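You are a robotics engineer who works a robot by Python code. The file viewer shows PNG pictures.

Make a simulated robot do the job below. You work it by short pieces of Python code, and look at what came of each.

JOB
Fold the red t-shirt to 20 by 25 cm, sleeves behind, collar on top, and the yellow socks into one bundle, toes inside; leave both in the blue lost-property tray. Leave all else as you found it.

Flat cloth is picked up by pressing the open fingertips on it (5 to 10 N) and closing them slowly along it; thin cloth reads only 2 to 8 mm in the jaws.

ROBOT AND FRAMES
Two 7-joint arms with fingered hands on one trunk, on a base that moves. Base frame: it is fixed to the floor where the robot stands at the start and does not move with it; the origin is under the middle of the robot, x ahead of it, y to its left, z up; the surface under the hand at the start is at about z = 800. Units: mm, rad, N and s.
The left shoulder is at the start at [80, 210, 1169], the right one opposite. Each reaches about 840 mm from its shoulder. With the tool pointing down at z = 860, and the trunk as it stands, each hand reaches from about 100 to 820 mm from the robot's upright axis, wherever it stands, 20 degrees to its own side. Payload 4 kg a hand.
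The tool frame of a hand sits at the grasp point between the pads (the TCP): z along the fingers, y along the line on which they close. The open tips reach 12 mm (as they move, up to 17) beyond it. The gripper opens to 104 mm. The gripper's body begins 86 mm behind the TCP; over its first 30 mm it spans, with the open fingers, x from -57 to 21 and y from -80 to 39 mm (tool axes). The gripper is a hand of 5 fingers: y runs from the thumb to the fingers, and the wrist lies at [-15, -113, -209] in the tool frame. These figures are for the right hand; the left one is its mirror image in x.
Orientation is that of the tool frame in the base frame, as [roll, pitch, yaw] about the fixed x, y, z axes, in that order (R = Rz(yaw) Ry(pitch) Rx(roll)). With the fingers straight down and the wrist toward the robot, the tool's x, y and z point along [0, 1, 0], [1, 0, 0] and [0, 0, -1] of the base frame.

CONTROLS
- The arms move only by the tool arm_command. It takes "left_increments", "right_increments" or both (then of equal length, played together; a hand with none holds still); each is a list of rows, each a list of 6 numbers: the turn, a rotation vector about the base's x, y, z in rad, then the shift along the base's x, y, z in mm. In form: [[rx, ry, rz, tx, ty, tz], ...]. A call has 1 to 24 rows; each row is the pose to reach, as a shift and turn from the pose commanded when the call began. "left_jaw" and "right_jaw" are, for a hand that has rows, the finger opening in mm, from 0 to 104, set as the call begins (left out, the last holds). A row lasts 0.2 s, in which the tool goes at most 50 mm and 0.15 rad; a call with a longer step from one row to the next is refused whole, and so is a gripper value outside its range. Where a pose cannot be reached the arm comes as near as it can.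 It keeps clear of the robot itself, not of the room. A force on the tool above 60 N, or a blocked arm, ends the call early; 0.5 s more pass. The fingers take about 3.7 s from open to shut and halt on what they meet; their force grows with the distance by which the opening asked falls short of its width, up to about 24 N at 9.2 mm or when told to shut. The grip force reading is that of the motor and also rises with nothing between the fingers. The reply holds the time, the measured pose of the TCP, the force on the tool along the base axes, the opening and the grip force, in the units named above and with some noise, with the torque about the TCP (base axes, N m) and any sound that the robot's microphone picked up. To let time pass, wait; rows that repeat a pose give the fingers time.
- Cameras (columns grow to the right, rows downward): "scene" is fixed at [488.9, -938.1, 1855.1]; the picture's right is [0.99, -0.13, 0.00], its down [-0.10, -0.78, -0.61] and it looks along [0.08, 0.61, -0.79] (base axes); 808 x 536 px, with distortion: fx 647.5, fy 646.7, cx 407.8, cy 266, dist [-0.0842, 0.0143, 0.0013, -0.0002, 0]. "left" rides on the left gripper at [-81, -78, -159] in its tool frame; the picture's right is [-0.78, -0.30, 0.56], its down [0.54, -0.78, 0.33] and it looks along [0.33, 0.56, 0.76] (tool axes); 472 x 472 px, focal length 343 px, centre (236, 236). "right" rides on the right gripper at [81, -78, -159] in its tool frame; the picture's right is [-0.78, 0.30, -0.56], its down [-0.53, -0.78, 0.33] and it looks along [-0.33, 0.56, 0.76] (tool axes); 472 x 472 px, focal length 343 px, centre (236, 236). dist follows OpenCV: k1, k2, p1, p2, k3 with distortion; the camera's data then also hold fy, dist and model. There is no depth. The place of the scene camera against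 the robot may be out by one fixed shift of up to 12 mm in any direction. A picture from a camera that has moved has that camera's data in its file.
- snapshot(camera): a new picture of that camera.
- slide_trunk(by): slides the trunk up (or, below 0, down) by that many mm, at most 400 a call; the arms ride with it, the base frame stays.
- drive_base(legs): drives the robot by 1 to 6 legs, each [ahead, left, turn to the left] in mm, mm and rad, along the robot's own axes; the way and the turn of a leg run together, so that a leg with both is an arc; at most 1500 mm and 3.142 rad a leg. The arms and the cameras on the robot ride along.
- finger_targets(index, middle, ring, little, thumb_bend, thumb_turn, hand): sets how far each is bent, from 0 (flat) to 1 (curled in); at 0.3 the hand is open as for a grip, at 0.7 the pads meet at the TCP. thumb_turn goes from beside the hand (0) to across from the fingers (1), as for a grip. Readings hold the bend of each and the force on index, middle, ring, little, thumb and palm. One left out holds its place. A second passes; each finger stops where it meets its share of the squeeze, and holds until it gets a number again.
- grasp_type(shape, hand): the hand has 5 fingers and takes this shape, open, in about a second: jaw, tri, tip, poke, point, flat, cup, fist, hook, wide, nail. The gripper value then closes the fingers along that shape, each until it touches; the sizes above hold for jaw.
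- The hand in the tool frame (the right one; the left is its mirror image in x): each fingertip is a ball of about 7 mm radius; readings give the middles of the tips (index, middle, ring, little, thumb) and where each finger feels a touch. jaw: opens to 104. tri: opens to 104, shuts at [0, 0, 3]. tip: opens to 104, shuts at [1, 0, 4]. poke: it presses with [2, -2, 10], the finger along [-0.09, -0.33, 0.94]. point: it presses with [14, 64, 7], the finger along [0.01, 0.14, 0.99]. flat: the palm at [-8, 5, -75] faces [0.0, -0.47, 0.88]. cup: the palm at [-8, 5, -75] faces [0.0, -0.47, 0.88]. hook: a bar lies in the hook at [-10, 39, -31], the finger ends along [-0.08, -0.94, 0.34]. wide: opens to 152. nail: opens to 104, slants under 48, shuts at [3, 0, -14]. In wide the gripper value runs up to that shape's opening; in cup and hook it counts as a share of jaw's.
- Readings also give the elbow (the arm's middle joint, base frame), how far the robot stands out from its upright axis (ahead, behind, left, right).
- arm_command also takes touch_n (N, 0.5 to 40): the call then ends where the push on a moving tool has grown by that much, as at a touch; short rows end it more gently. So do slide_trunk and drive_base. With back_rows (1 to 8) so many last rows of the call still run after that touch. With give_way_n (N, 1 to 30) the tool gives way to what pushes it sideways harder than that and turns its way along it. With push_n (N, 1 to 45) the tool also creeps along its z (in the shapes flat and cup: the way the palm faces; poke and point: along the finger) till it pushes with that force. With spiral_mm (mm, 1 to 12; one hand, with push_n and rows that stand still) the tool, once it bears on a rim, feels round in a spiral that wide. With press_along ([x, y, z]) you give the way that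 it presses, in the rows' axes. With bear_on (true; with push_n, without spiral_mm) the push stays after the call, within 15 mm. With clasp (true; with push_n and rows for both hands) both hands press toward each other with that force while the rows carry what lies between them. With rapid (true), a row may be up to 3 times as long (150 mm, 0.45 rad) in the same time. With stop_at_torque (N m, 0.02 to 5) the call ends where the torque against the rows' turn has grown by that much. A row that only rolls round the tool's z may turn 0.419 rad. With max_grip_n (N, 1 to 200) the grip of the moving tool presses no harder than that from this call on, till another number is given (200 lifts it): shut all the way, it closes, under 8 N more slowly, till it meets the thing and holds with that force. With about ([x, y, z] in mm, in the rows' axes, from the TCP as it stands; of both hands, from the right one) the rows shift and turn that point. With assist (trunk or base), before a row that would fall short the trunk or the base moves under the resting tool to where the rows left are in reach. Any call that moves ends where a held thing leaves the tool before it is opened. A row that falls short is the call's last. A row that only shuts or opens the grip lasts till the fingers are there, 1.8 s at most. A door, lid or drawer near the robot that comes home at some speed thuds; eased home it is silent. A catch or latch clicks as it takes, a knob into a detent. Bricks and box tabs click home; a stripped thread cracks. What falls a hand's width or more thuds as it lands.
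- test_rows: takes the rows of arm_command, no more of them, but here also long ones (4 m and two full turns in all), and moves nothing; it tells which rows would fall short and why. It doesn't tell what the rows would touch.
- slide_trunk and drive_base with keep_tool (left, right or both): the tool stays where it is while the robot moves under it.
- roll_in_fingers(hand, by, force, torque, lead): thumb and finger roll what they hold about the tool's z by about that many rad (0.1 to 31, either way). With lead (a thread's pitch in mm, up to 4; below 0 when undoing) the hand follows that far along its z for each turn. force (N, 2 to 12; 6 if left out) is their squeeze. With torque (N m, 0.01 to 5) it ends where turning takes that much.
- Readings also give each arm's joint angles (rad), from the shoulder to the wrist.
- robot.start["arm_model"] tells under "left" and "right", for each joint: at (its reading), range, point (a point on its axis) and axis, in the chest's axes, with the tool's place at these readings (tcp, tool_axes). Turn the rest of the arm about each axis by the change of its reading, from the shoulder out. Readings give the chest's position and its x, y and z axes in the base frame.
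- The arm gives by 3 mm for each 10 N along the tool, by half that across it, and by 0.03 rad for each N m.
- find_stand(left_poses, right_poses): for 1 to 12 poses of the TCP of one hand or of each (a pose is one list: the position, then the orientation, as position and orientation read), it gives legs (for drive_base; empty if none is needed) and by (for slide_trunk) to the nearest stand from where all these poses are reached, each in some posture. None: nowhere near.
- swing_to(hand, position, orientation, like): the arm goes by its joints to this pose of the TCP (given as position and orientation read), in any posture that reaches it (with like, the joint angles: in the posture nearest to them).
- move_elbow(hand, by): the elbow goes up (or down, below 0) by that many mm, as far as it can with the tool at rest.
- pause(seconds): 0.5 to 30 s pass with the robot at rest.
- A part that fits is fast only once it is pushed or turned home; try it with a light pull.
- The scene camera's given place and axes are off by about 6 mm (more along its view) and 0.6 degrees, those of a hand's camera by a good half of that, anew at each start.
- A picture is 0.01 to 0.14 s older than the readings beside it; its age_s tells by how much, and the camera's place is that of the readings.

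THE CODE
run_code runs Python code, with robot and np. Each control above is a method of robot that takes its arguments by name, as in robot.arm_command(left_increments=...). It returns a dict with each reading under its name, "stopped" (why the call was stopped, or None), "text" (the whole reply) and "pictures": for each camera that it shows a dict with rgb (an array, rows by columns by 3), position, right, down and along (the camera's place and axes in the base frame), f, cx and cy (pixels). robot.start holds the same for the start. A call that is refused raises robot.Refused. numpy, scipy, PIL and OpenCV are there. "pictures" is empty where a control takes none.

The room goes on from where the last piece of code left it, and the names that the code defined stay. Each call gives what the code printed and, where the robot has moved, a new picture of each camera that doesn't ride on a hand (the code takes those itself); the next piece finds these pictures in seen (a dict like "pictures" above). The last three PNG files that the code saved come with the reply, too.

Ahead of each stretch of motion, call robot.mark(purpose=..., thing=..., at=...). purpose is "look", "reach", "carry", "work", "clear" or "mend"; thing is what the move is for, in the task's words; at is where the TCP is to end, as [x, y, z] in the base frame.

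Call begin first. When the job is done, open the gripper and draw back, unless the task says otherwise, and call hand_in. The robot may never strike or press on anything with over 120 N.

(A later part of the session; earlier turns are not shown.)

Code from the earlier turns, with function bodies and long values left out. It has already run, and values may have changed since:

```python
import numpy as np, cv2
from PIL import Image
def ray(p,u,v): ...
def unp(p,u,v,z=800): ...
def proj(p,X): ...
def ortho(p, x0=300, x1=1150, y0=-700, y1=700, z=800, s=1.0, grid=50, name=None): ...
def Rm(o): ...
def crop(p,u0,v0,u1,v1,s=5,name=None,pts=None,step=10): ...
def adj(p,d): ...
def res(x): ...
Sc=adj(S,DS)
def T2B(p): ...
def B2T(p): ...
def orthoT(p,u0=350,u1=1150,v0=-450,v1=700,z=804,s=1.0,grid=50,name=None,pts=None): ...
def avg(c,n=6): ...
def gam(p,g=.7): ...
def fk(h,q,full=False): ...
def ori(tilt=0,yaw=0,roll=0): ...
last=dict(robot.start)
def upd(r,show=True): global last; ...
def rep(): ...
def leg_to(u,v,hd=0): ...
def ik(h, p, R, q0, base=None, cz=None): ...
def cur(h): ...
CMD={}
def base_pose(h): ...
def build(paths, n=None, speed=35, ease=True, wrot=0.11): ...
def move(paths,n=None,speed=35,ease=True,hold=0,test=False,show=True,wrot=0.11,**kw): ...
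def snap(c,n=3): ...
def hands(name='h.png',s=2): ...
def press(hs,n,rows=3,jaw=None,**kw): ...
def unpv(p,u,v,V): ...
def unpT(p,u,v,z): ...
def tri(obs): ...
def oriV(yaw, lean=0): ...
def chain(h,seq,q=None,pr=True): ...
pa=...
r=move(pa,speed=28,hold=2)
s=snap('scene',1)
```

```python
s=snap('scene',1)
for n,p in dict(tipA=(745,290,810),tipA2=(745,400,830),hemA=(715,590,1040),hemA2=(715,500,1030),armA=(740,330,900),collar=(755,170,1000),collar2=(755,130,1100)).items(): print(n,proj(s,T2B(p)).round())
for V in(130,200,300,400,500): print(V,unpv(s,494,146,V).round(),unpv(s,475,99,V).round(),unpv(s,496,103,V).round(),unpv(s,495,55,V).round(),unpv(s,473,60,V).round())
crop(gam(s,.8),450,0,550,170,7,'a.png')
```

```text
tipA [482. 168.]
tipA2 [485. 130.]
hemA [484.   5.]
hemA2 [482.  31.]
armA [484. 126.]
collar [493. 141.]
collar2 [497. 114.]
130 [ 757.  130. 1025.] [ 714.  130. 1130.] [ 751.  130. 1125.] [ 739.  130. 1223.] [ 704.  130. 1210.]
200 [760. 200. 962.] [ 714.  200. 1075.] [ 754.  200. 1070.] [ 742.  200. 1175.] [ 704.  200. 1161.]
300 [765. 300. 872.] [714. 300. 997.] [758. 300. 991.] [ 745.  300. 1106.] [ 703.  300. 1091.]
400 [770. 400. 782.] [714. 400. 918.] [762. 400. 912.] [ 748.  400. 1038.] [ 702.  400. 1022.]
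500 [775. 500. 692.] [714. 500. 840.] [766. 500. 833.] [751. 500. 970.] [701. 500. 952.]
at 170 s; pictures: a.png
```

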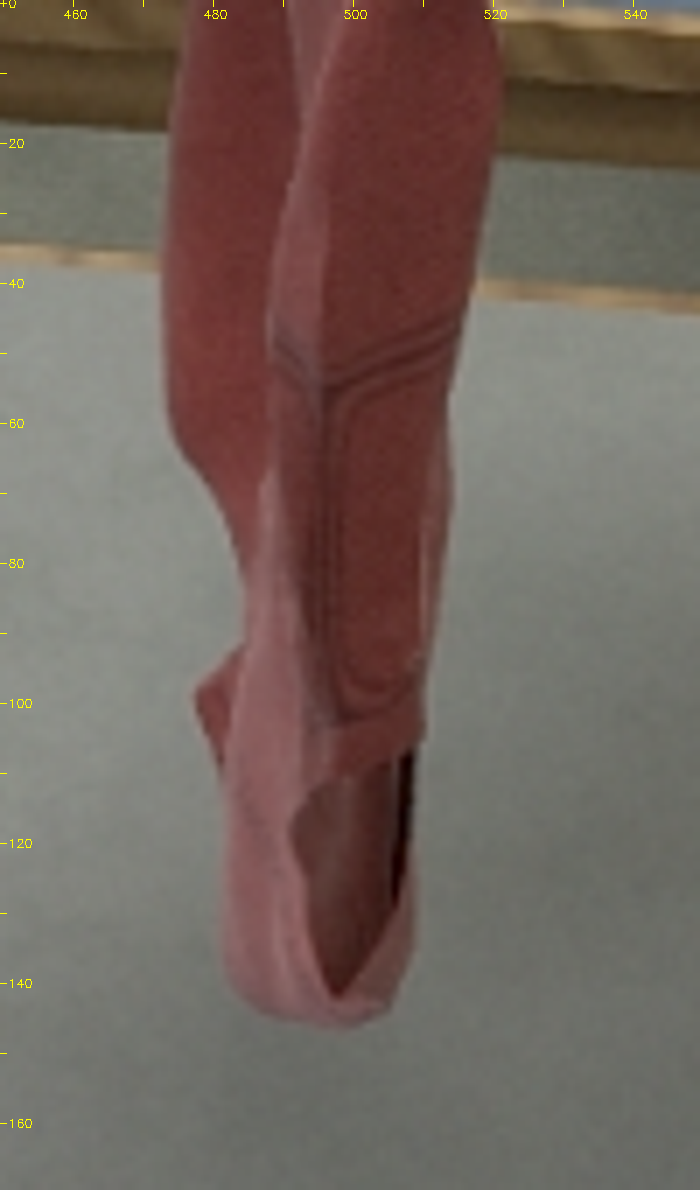

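```python
print('legs behind',B2T(unp(Sc,48,252,0)).round(),B2T(unp(Sc,100,123,0)).round())
robot.mark(purpose='mend',thing='red t-shirt',at=list(T2B([975,590,822])))
r=upd(robot.drive_base(legs=[leg_to(-135,365,0)]));CMD.clear()
pa={'left':[((335,592,990),ori(14,0))],'right':[((350,222,1085),ori(18,0))]}
move(pa,speed=28,test=True)
```

```text
legs behind [-817.  508.    0.] [-924. 1233.    0.]
t 174.1 stopped None base [-125.  365.] 0.2 chest z 1167.6
  left [ 219.8  664.2 1269.5] z [ 0.52  0.14 -0.85] y [0.82 0.21 0.53] F [ 1.7 -2.7  3.1] w 0.0 g 23.6 [0.0, 0.0, 0.0, 0.0, 0.1, 0.1] elb [ -29.  872. 1221.]
  right [ 323.3  299.3 1334.8] z [ 0.59  0.19 -0.79] y [0.75 0.24 0.62] F [ 1.2  1.7 -2.1] w 0.0 g 24.1 [0.1, 0.1, 0.1, 0.0, 0.1, 0.1] elb [ 222.   32. 1218.]
14 rows: every row is in reach
left fingertips at the last pose, as now bent (base frame): [[476.0, 480.0, 986.0], [480.0, 494.0, 985.0], [480.0, 516.0, 990.0], [482.0, 529.0, 1003.0], [462.0, 490.0, 984.0]]
right fingertips at the last pose, as now bent (base frame): [[399.0, 132.0, 1081.0], [396.0, 118.0, 1082.0], [387.0, 101.0, 1084.0], [381.0, 86.0, 1097.0], [387.0, 129.0, 1080.0]]
at 174 s; pictures: scene
```

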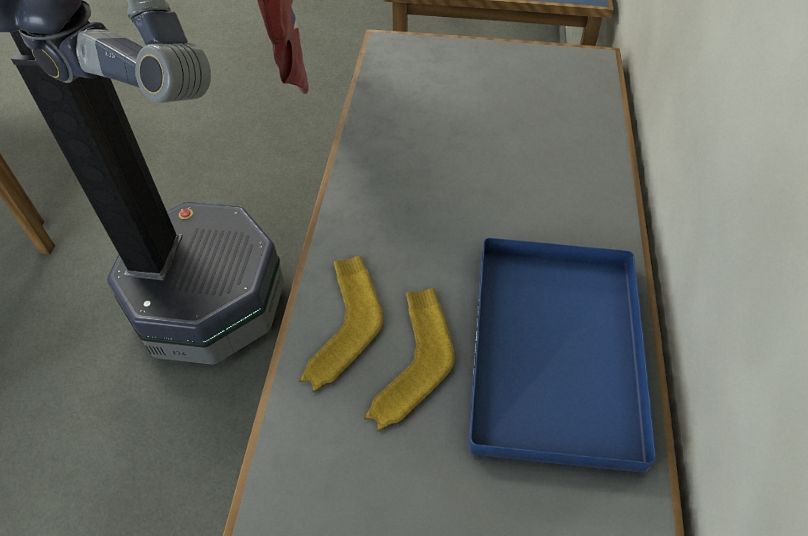

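```python
r=move(pa,speed=28,hold=2)
s=snap('scene',1);crop(gam(s),240,0,420,330,3,'a.png')
hands()
```

```text
t 180.7 stopped None base [-125.  365.] 0.2 chest z 1167.8
  left [334.6 591.9 990.3] z [ 0.25  0.   -0.97] y [0.97 0.   0.25] F [-1.9 -0.7  2. ] w 0.0 g 24.0 [0.1, 0.1, 0.0, 0.0, 0.0, 0.0] elb [  26.  856. 1084.]
  right [ 349.7  221.7 1085. ] z [ 0.31  0.   -0.95] y [ 0.95 -0.    0.31] F [ 0.1  1.6 -0.5] w 0.0 g 23.9 [0.0, 0.0, 0.0, 0.0, 0.0, 0.1] elb [ 149.  -68. 1127.]
["left joints allow a turn about the tool's z of: [4.014, -1.745]", "right joints allow a turn about the tool's z of: [0.873, -3.142]"]
at 181 s; pictures: scene, a.png, h.png
```

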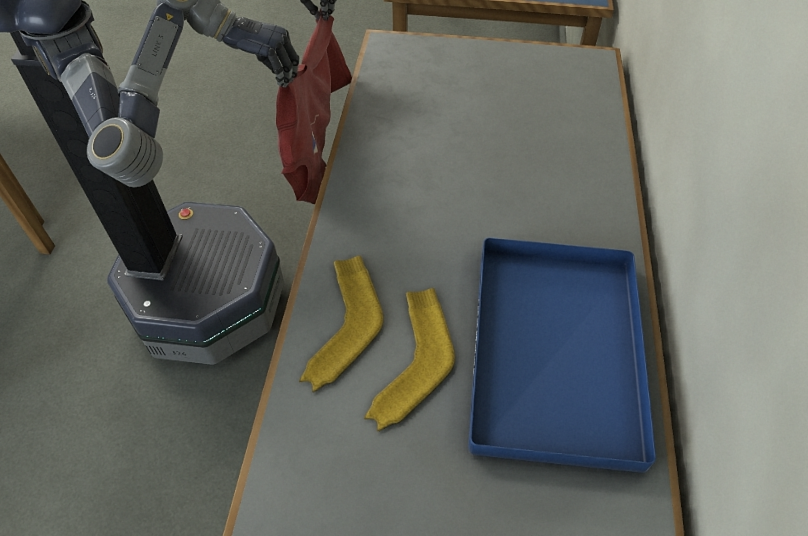

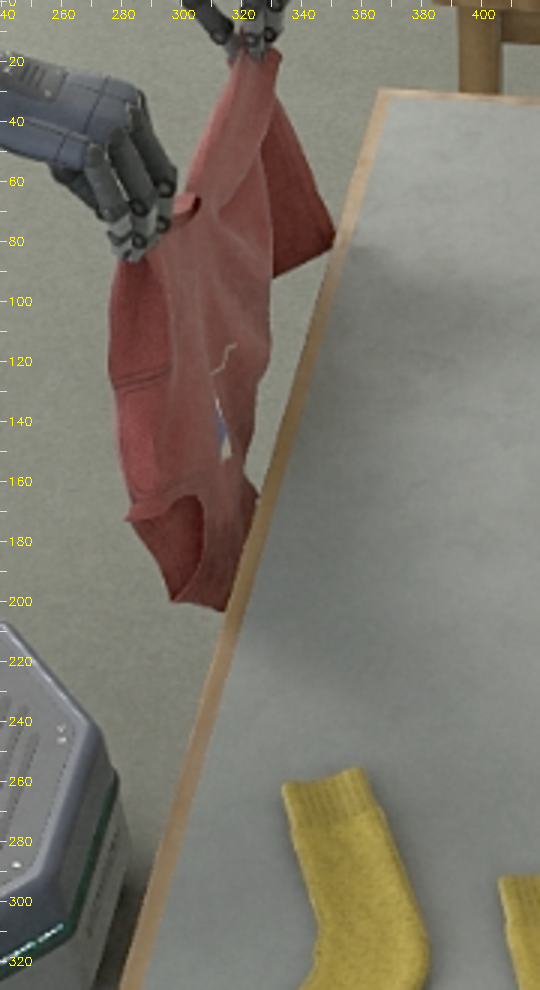

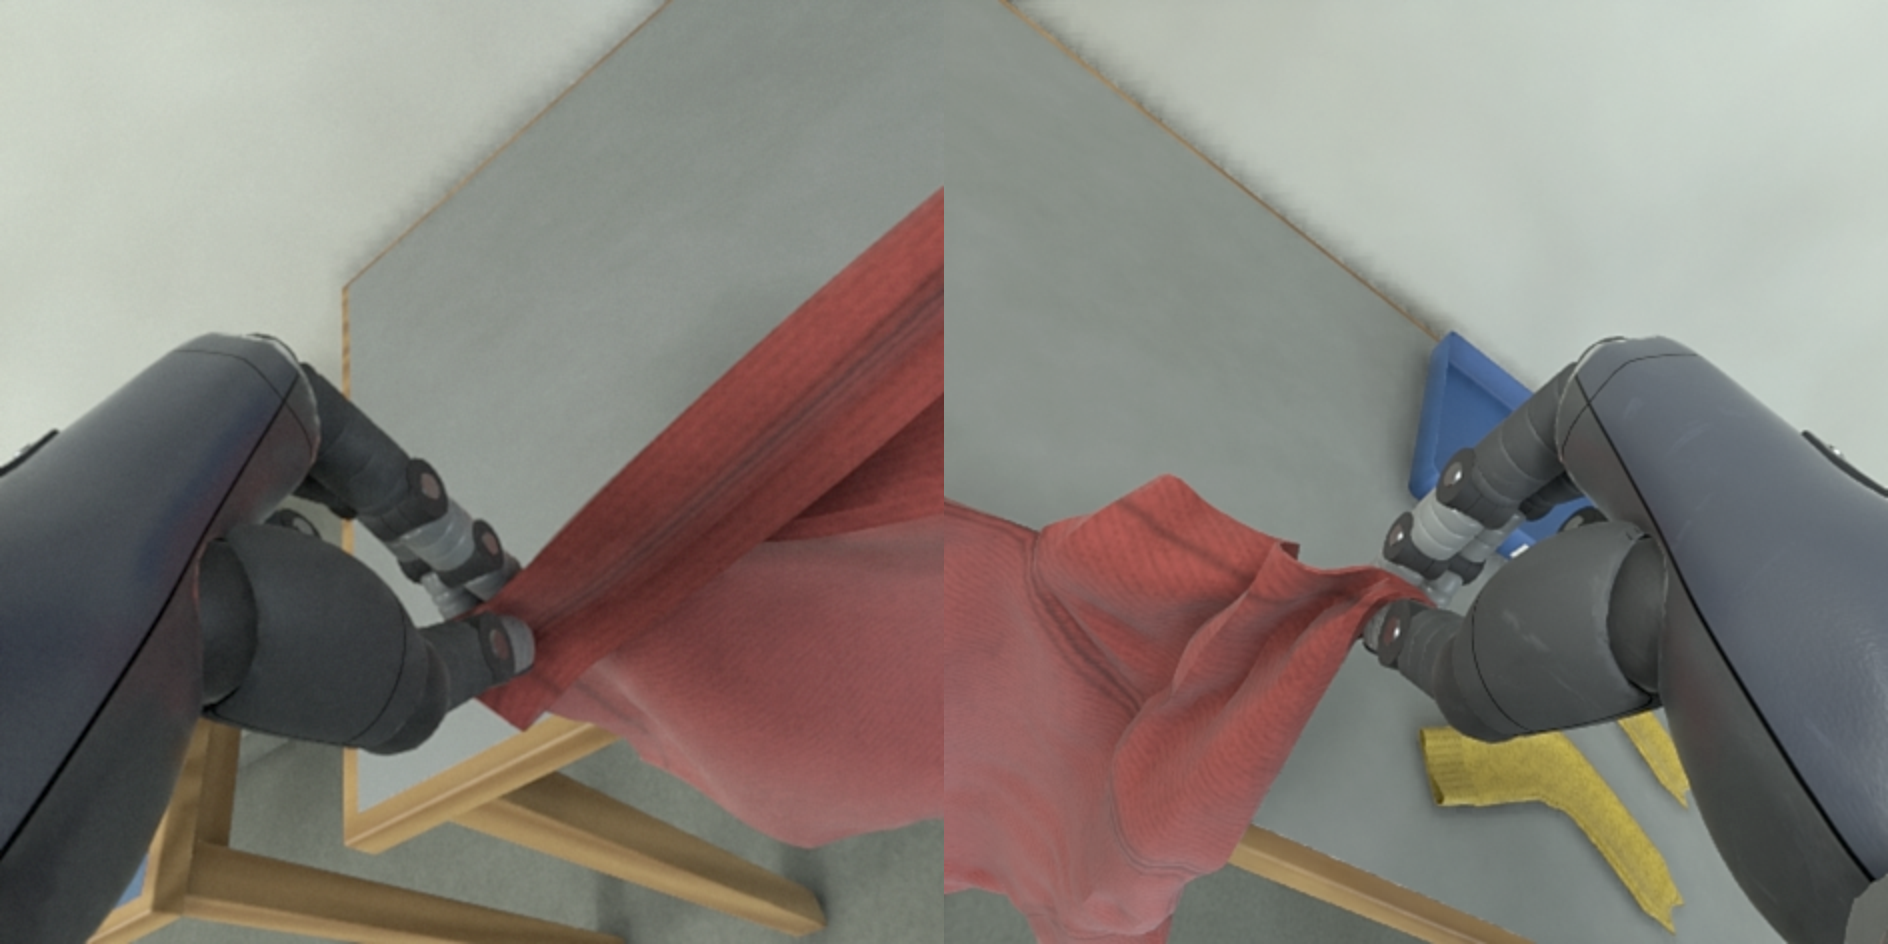

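```python
pl=cur('left')[0];pr=cur('right')[0]
for n,(u,v),p0 in(('hem corner',(351,80),pl),('side edge',(330,92),pl),('collar1',(282,172),pr),('collar2',(297,200),pr),('kite',(313,145),pr)):
    print(n,[(unpv(s,u,v,V).round(),round(np.linalg.norm(unpv(s,u,v,V)-p0))) for V in ((560,600,640,680) if p0 is pl else (180,220,260,300))])
```

```text
hem corner [(array([394., 560., 824.]), 179), (array([385., 600., 794.]), 203), (array([375., 640., 764.]), 235), (array([366., 680., 733.]), 274)]
side edge [(array([335., 560., 781.]), 211), (array([324., 600., 750.]), 241), (array([313., 640., 718.]), 277), (array([301., 680., 686.]), 318)]
collar1 [(array([312., 180., 857.]), 234), (array([296., 220., 816.]), 274), (array([279., 260., 775.]), 320), (array([263., 300., 734.]), 370)]
collar2 [(array([333., 180., 771.]), 318), (array([318., 220., 726.]), 360), (array([302., 260., 681.]), 408), (array([287., 300., 637.]), 459)]
kite [(array([392., 180., 944.]), 153), (array([379., 220., 906.]), 181), (array([365., 260., 869.]), 220), (array([352., 300., 831.]), 265)]
at 181 s; pictures: none, as the robot has not moved
```

```python
r=upd(robot.drive_base(legs=[leg_to(285,375,0)]));CMD.clear()
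s=snap('scene',2);crop(gam(s),320,0,620,260,4,'a.png')
```

```text
t 184.3 stopped None base [289. 376.] -0.2 chest z 1167.8
  left [752.3 596.2 990.9] z [ 0.25  0.   -0.97] y [ 0.97 -0.01  0.25] F [-1.9  0.8  0.7] w 0.0 g 24.3 [0.1, 0.0, 0.1, 0.0, 0.0, 0.0] elb [ 447.  863. 1084.]
  right [ 763.9  225.7 1086. ] z [ 0.32 -0.   -0.95] y [ 0.95 -0.01  0.32] F [ 0.7  1.5 -0.2] w 0.0 g 24.4 [0.0, 0.0, 0.1, 0.0, 0.0, 0.1] elb [ 562.  -62. 1127.]
at 185 s; pictures: scene, a.png
```

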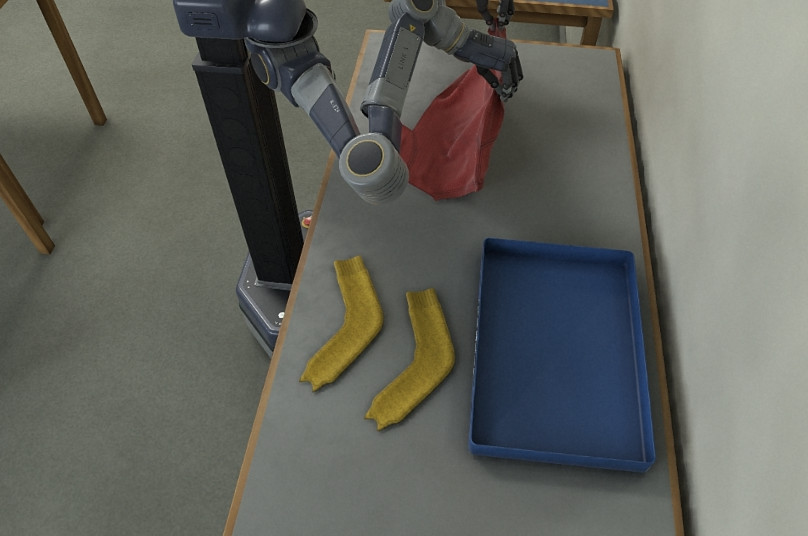

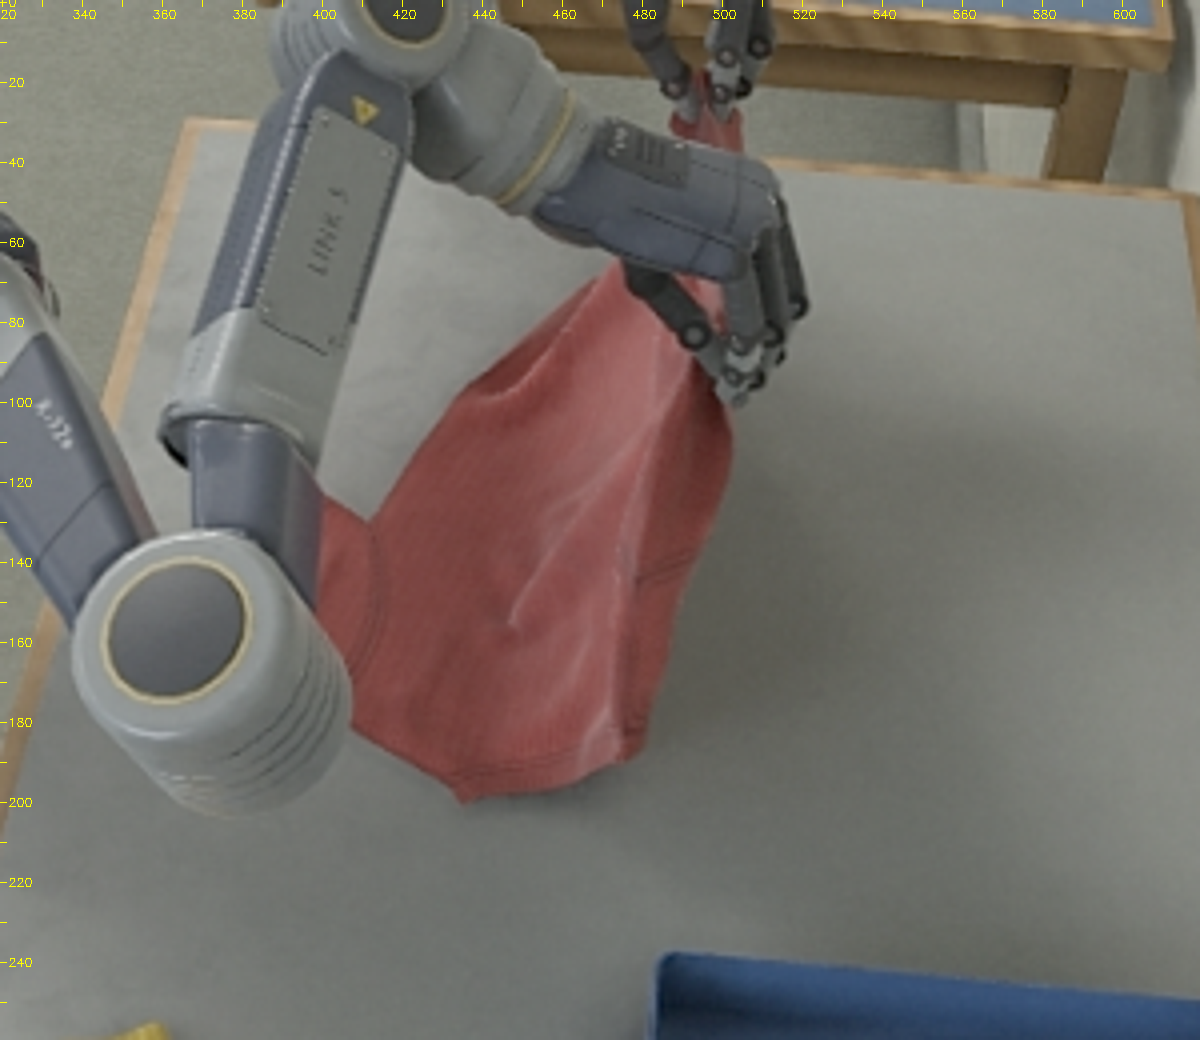

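```python
pa={'left':[((880,596,900),ori(8,0)),((968,596,826),ori(0,0))],'right':[((930,235,1005),ori(18,6)),((1040,243,945),ori(20,10))]}
move(pa,speed=20,test=True)
r=move(pa,speed=20)
s=snap('scene',4)
a=crop(gam(s),400,20,660,260,4);b=orthoT(gam(s),520,1100,70,670,z=808,s=1.6)
Image.fromarray(np.hstack([a,b])).save('a.png')
hands()
```

```text
18 rows: every row is in reach
left fingertips at the last pose, as now bent (base frame): [[1090.0, 324.0, 820.0], [1095.0, 338.0, 820.0], [1095.0, 359.0, 825.0], [1101.0, 372.0, 838.0], [1076.0, 334.0, 821.0]]
right fingertips at the last pose, as now bent (base frame): [[1073.0, -21.0, 941.0], [1073.0, -35.0, 940.0], [1067.0, -53.0, 943.0], [1063.0, -69.0, 957.0], [1062.0, -26.0, 939.0]]
t 189.5 stopped None base [289. 376.] -0.2 chest z 1167.9
  left [969.6 595.5 825. ] z [-0. -0. -1.] y [ 1.  0. -0.] F [-0.1 -0.7  0.3] w 0.0 g 23.9 [0.0, 0.1, 0.1, 0.1, 0.1, 0.0] elb [ 592.  759. 1060.]
  right [1041.3  243.3  943.8] z [ 0.33  0.06 -0.94] y [0.93 0.16 0.34] F [-0.5  0.2 -1.4] w 0.0 g 23.9 [0.0, 0.0, 0.0, 0.0, 0.1, 0.1] elb [ 619.   26. 1079.]
["left joints allow a turn about the tool's z of: [1.222, -1.396]", "right joints allow a turn about the tool's z of: [1.571, -1.222]"]
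at 190 s; pictures: scene, a.png, h.png
```

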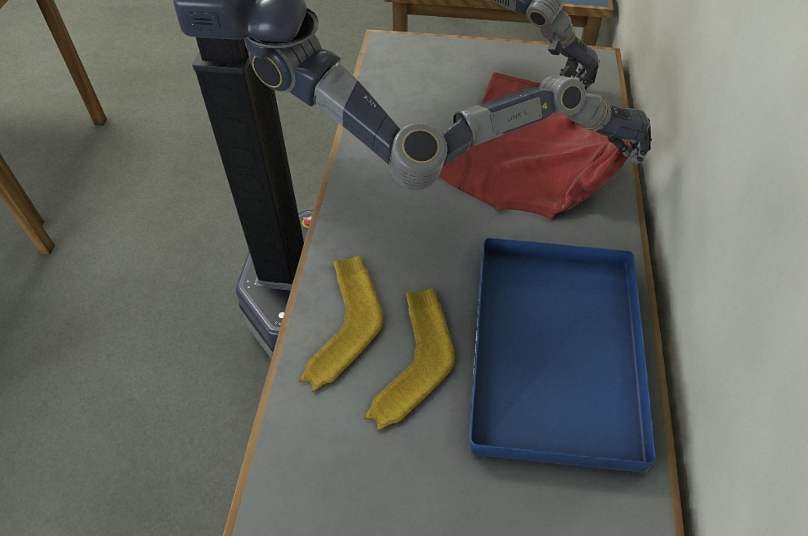

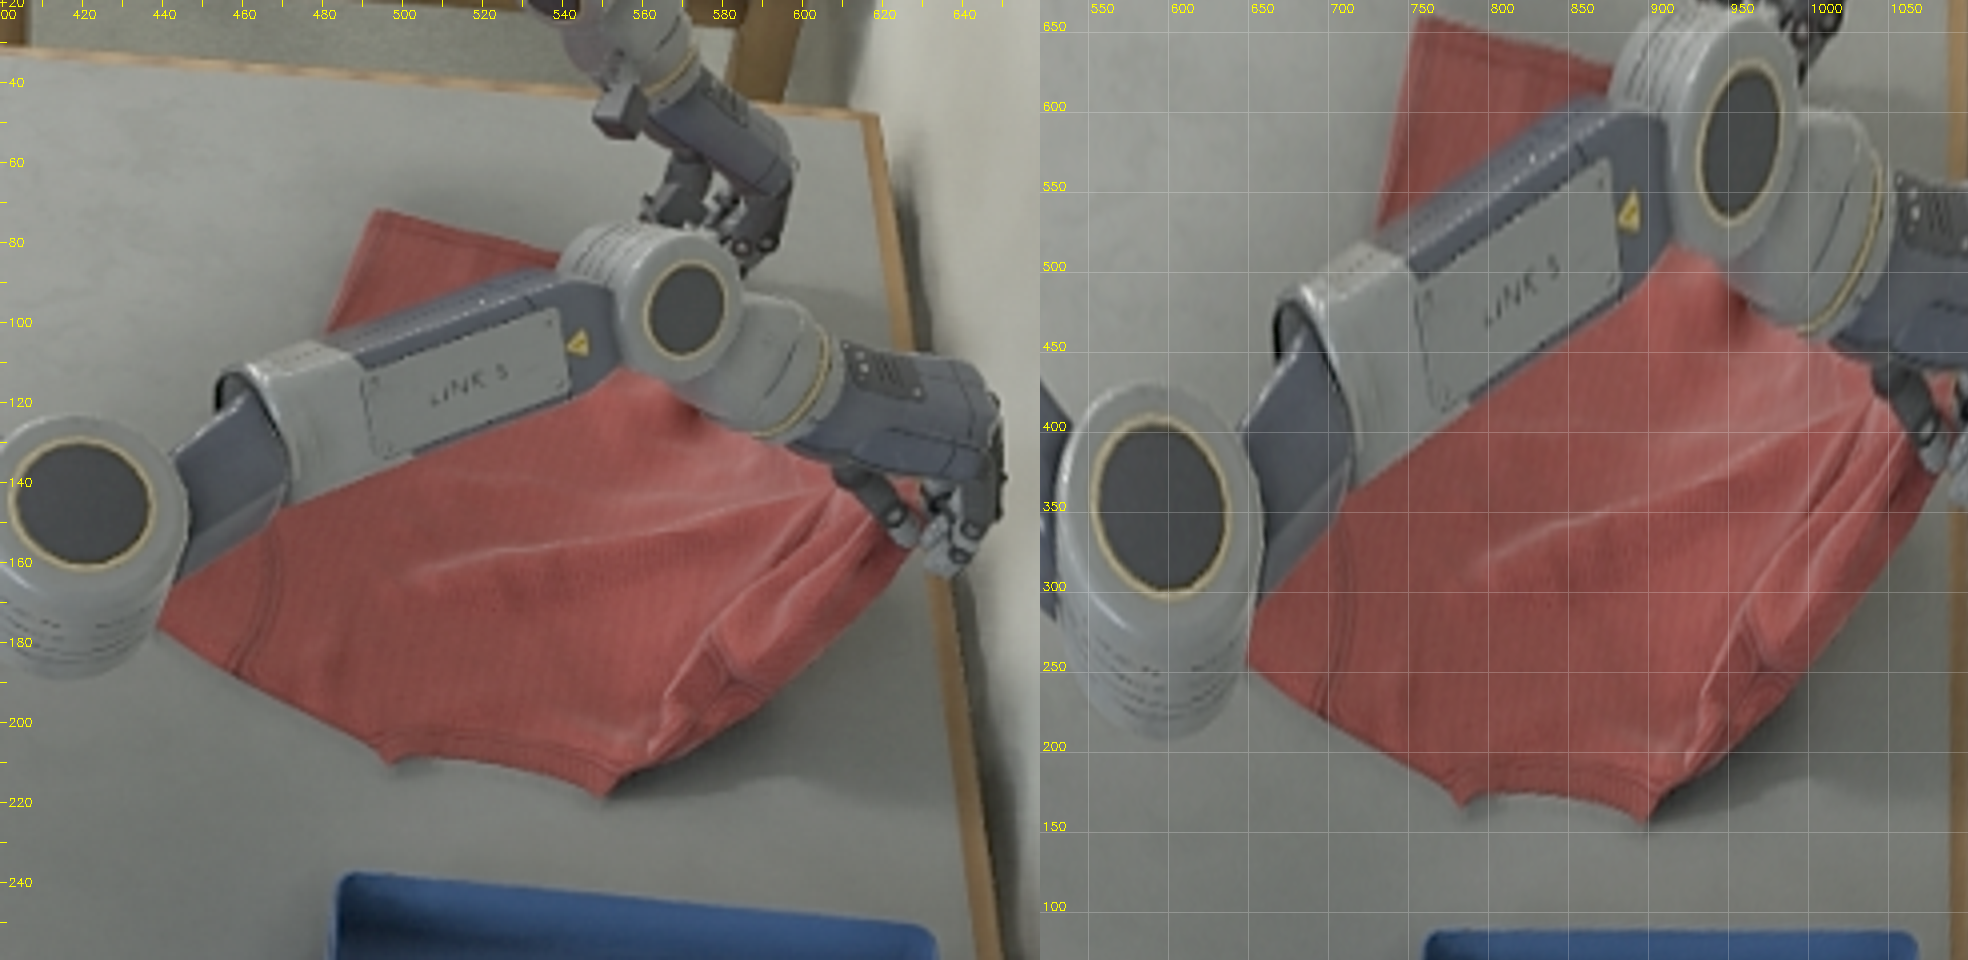

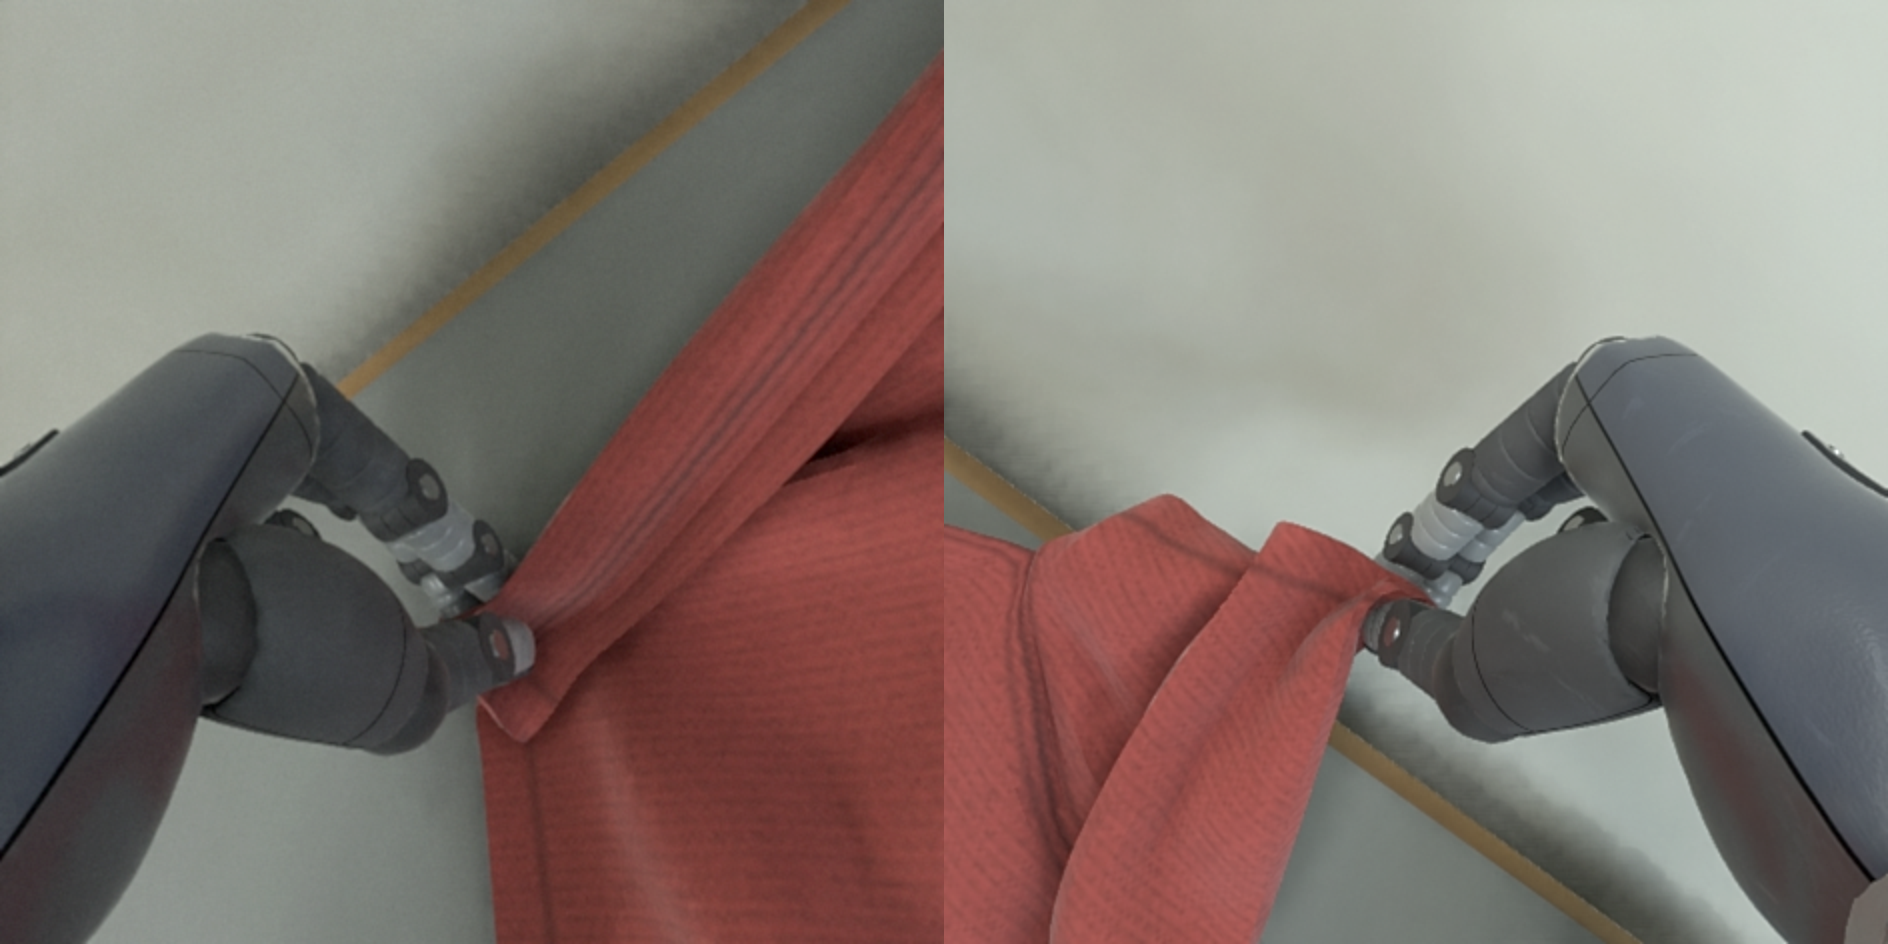

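```python
robot.mark(purpose='work',thing='red t-shirt',at=list(T2B([798,297,830])))
pa={'right':[((960,266,968),ori(24,2)),((865,285,898),ori(30,-7)),((805,296,838),ori(34,-11))]}
move(pa,speed=18,test=True)
r=move(pa,speed=18)
s=snap('scene',4)
a=crop(gam(s),400,20,660,260,4);b=orthoT(gam(s),520,1100,70,670,z=810,s=1.6)
Image.fromarray(np.hstack([a,b])).save('a.png')
hands()
```

```text
19 rows: every row is in reach
right fingertips at the last pose, as now bent (base frame): [[862.0, 87.0, 835.0], [856.0, 75.0, 834.0], [844.0, 59.0, 836.0], [831.0, 48.0, 849.0], [850.0, 86.0, 831.0]]
t 194.2 stopped None base [289. 376.] -0.2 chest z 1167.5
  left [969.5 596.1 825.1] z [-0. -0. -1.] y [ 1.  0. -0.] F [-1.4 -0.1  2.7] w 0.0 g 24.6 [0.0, 0.1, 0.0, 0.0, 0.0, 0.1] elb [ 592.  758. 1060.]
  right [806.  297.2 836.6] z [ 0.55 -0.1  -0.83] y [ 0.81 -0.16  0.56] F [0.1 0.8 0.8] w 0.0 g 24.2 [0.1, 0.0, 0.0, 0.0, 0.1, 0.0] elb [517.  31. 943.]
["right joints allow a turn about the tool's z of: [2.967, -2.094]"]
at 195 s; pictures: scene, a.png, h.png
```

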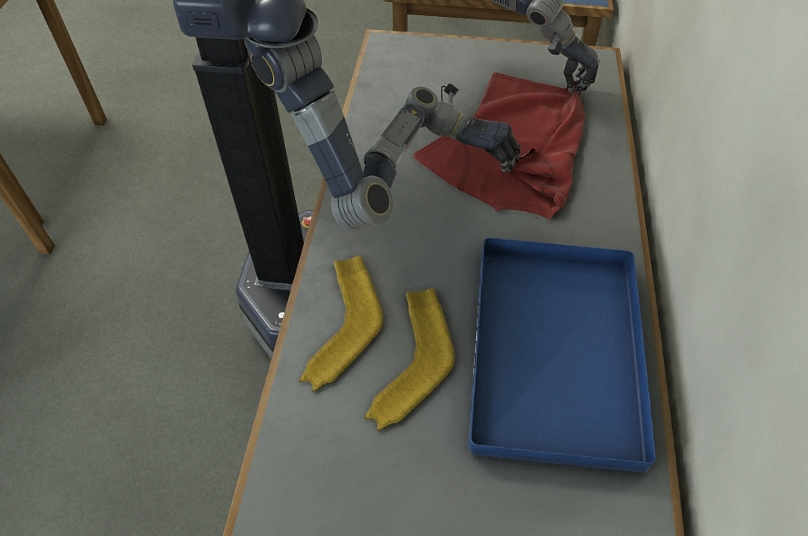

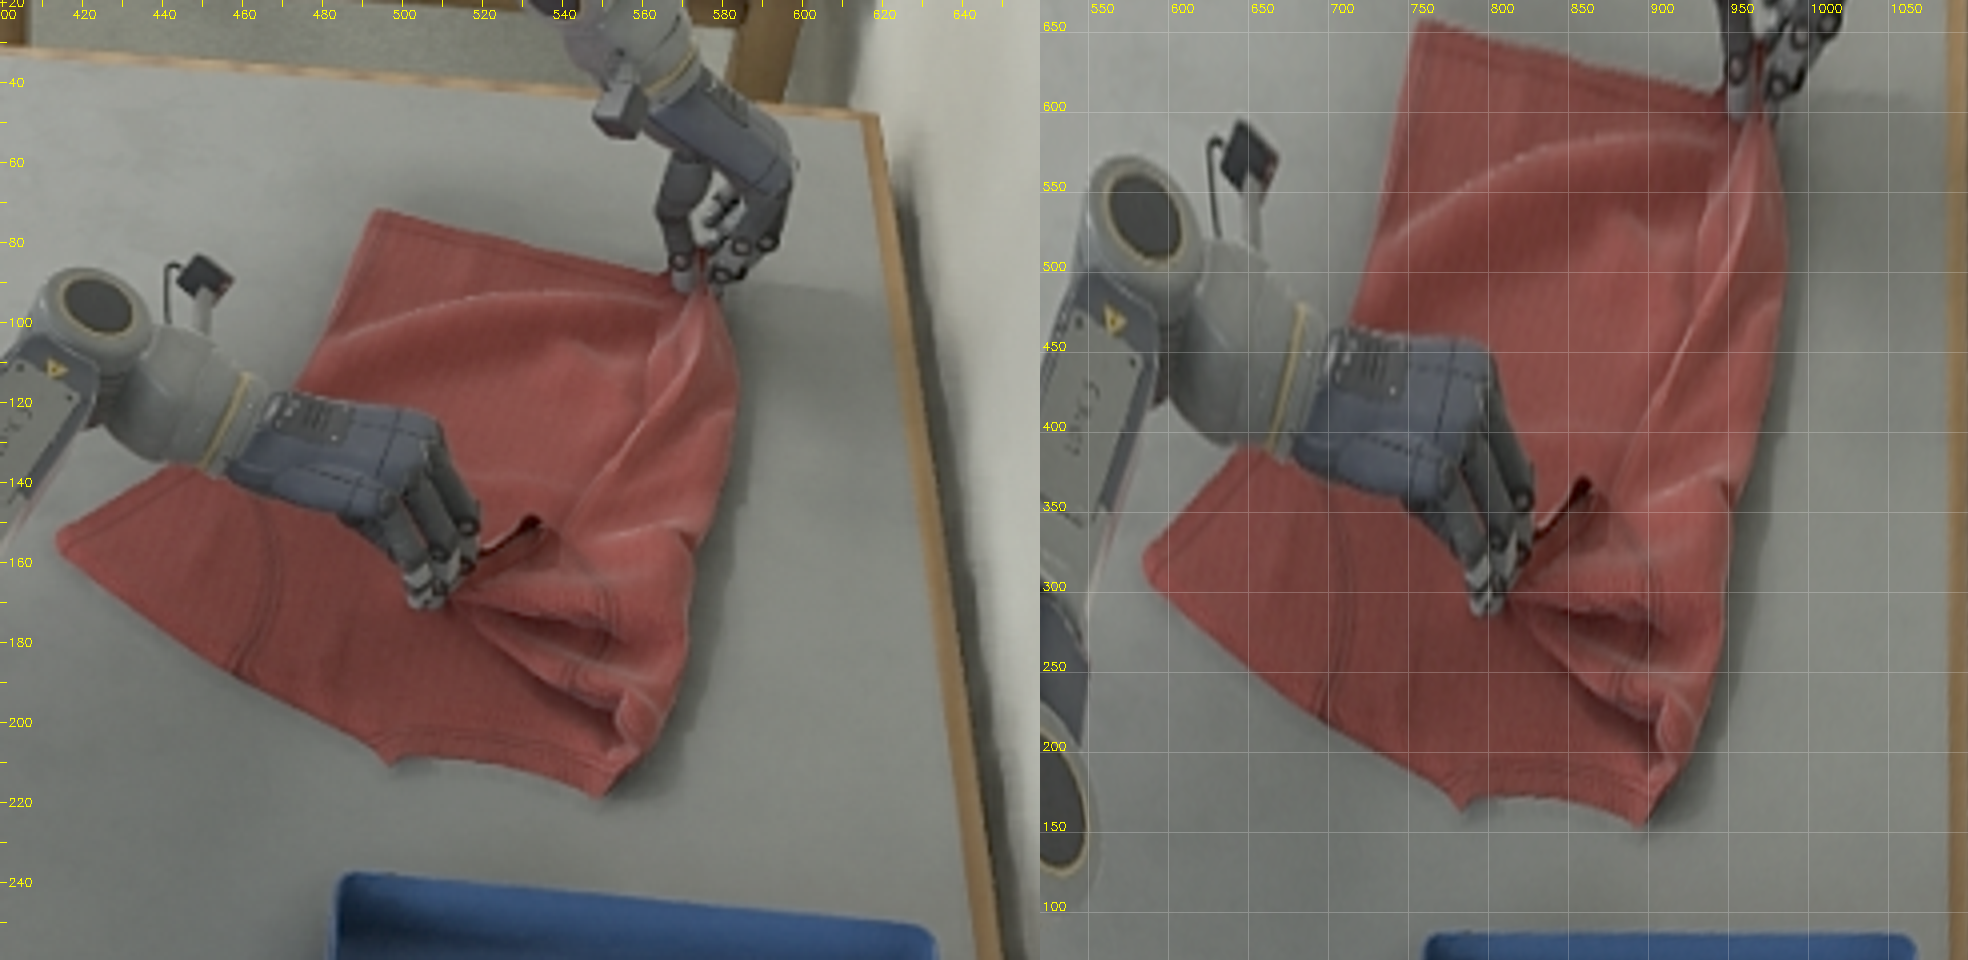

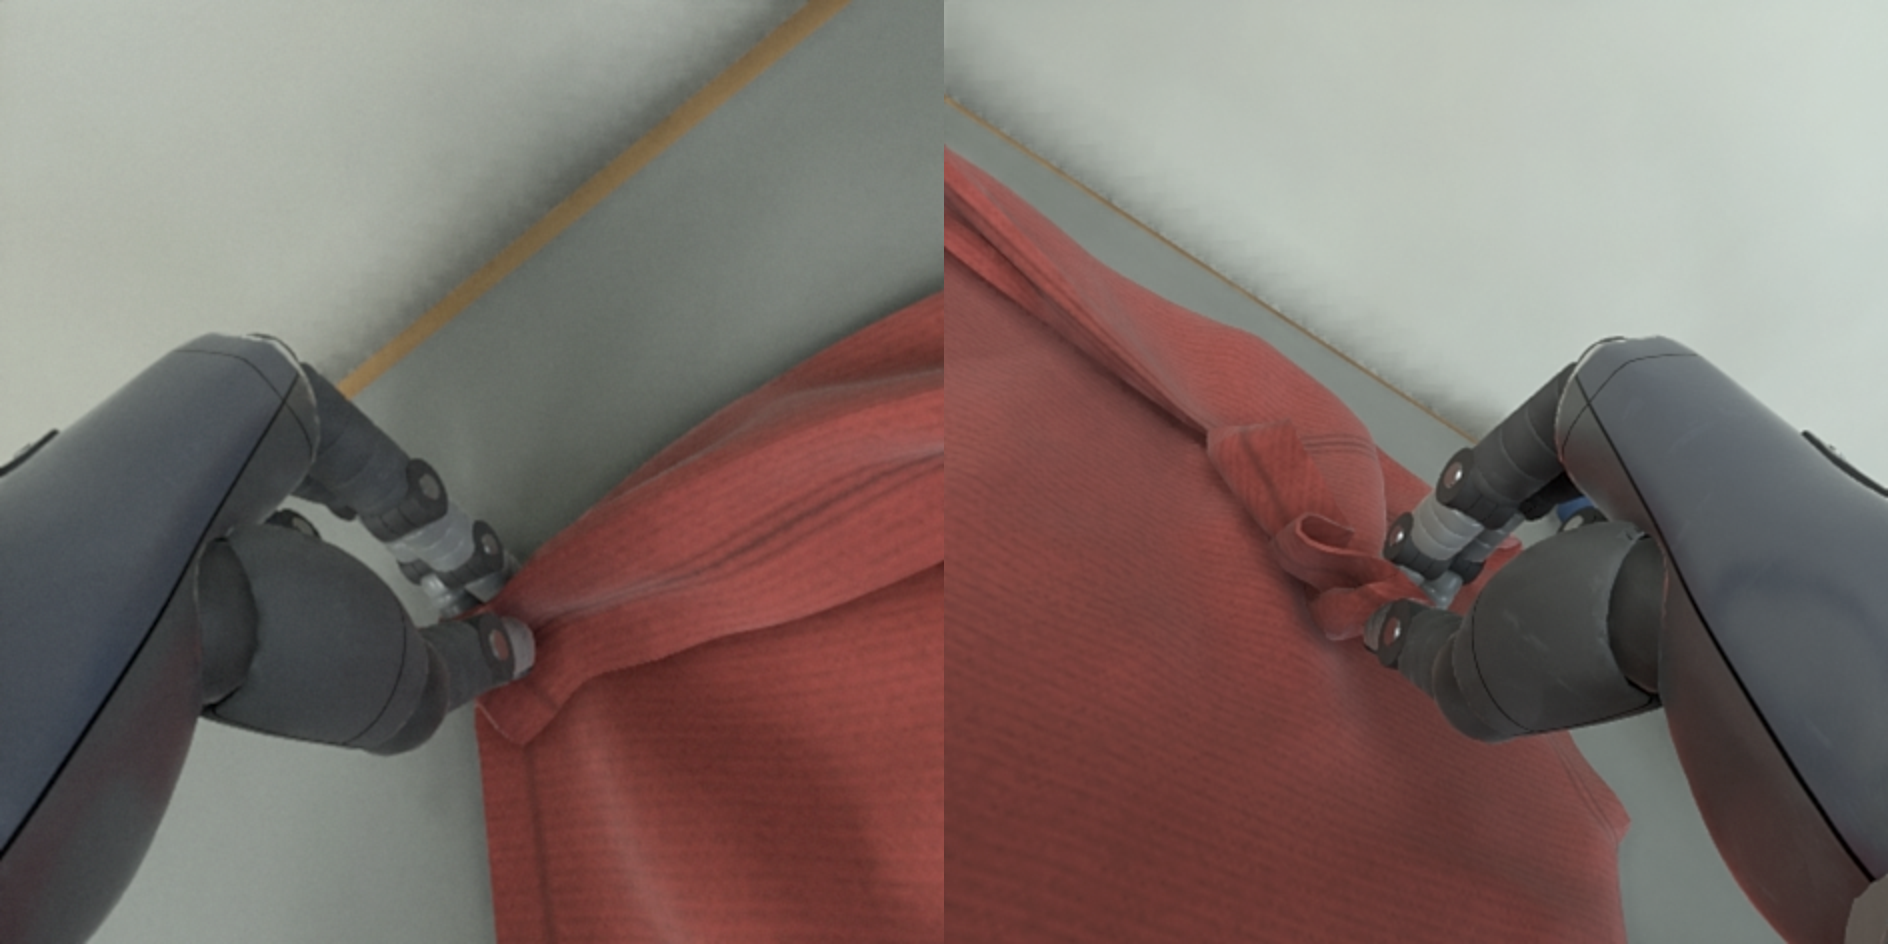

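```python
r=move({'left':[((969,596,825),None)],'right':[((800,299,836),None)]},n=5,ease=False,left_jaw=30,right_jaw=30,show=False)
robot.mark(purpose='reach',thing='red t-shirt',at=list(T2B([630,355,814])))
pa={'left':[((972,598,870),None),((860,620,895),ori(0,-6)),((765,628,872),ori(0,-11))],'right':[((770,303,860),None),((690,335,890),ori(15,-28)),((632,353,872),ori(0,-42))]}
move(pa,speed=26,test=True)
r=move(pa,speed=26)
s=snap('scene',4);l=snap('left',3);rr=snap('right',3)
Image.fromarray(np.hstack([orthoT(gam(p),540,1040,120,700,s=1.3,z=806) for p in(s,l,rr)])).save('a.png')
hands()
```

```text
["left joints allow a turn about the tool's z of: [1.047, -1.396]", "right joints allow a turn about the tool's z of: [2.967, -2.094]"]
13 rows: every row is in reach
left fingertips at the last pose, as now bent (base frame): [[917.0, 399.0, 867.0], [925.0, 415.0, 867.0], [932.0, 429.0, 871.0], [940.0, 442.0, 884.0], [878.0, 425.0, 869.0]]
right fingertips at the last pose, as now bent (base frame): [[719.0, 168.0, 867.0], [705.0, 158.0, 867.0], [691.0, 150.0, 870.0], [679.0, 139.0, 883.0], [689.0, 202.0, 868.0]]
t 199.2 stopped None base [289. 376.] -0.2 chest z 1167.5
  left [766.  628.3 871.2] z [-0. -0. -1.] y [ 0.98 -0.19 -0.  ] F [-1.3 -0.4 -0.3] w 33.3 g 0.0 [0.1, 0.0, 0.1, 0.0, 0.0, 0.0] elb [ 428.  859. 1057.]
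  right [632.7 354.3 870.5] z [-0.  0. -1.] y [ 0.74 -0.67 -0.01] F [ 0.8  1.1 -0.4] w 31.4 g 0.0 [0.1, 0.1, 0.0, 0.1, 0.0, 0.0] elb [363. 270. 886.]
["left joints allow a turn about the tool's z of: [3.316, -2.443]", "right joints allow a turn about the tool's z of: [2.443, -2.094]"]
at 199 s; pictures: scene, a.png, h.png
```

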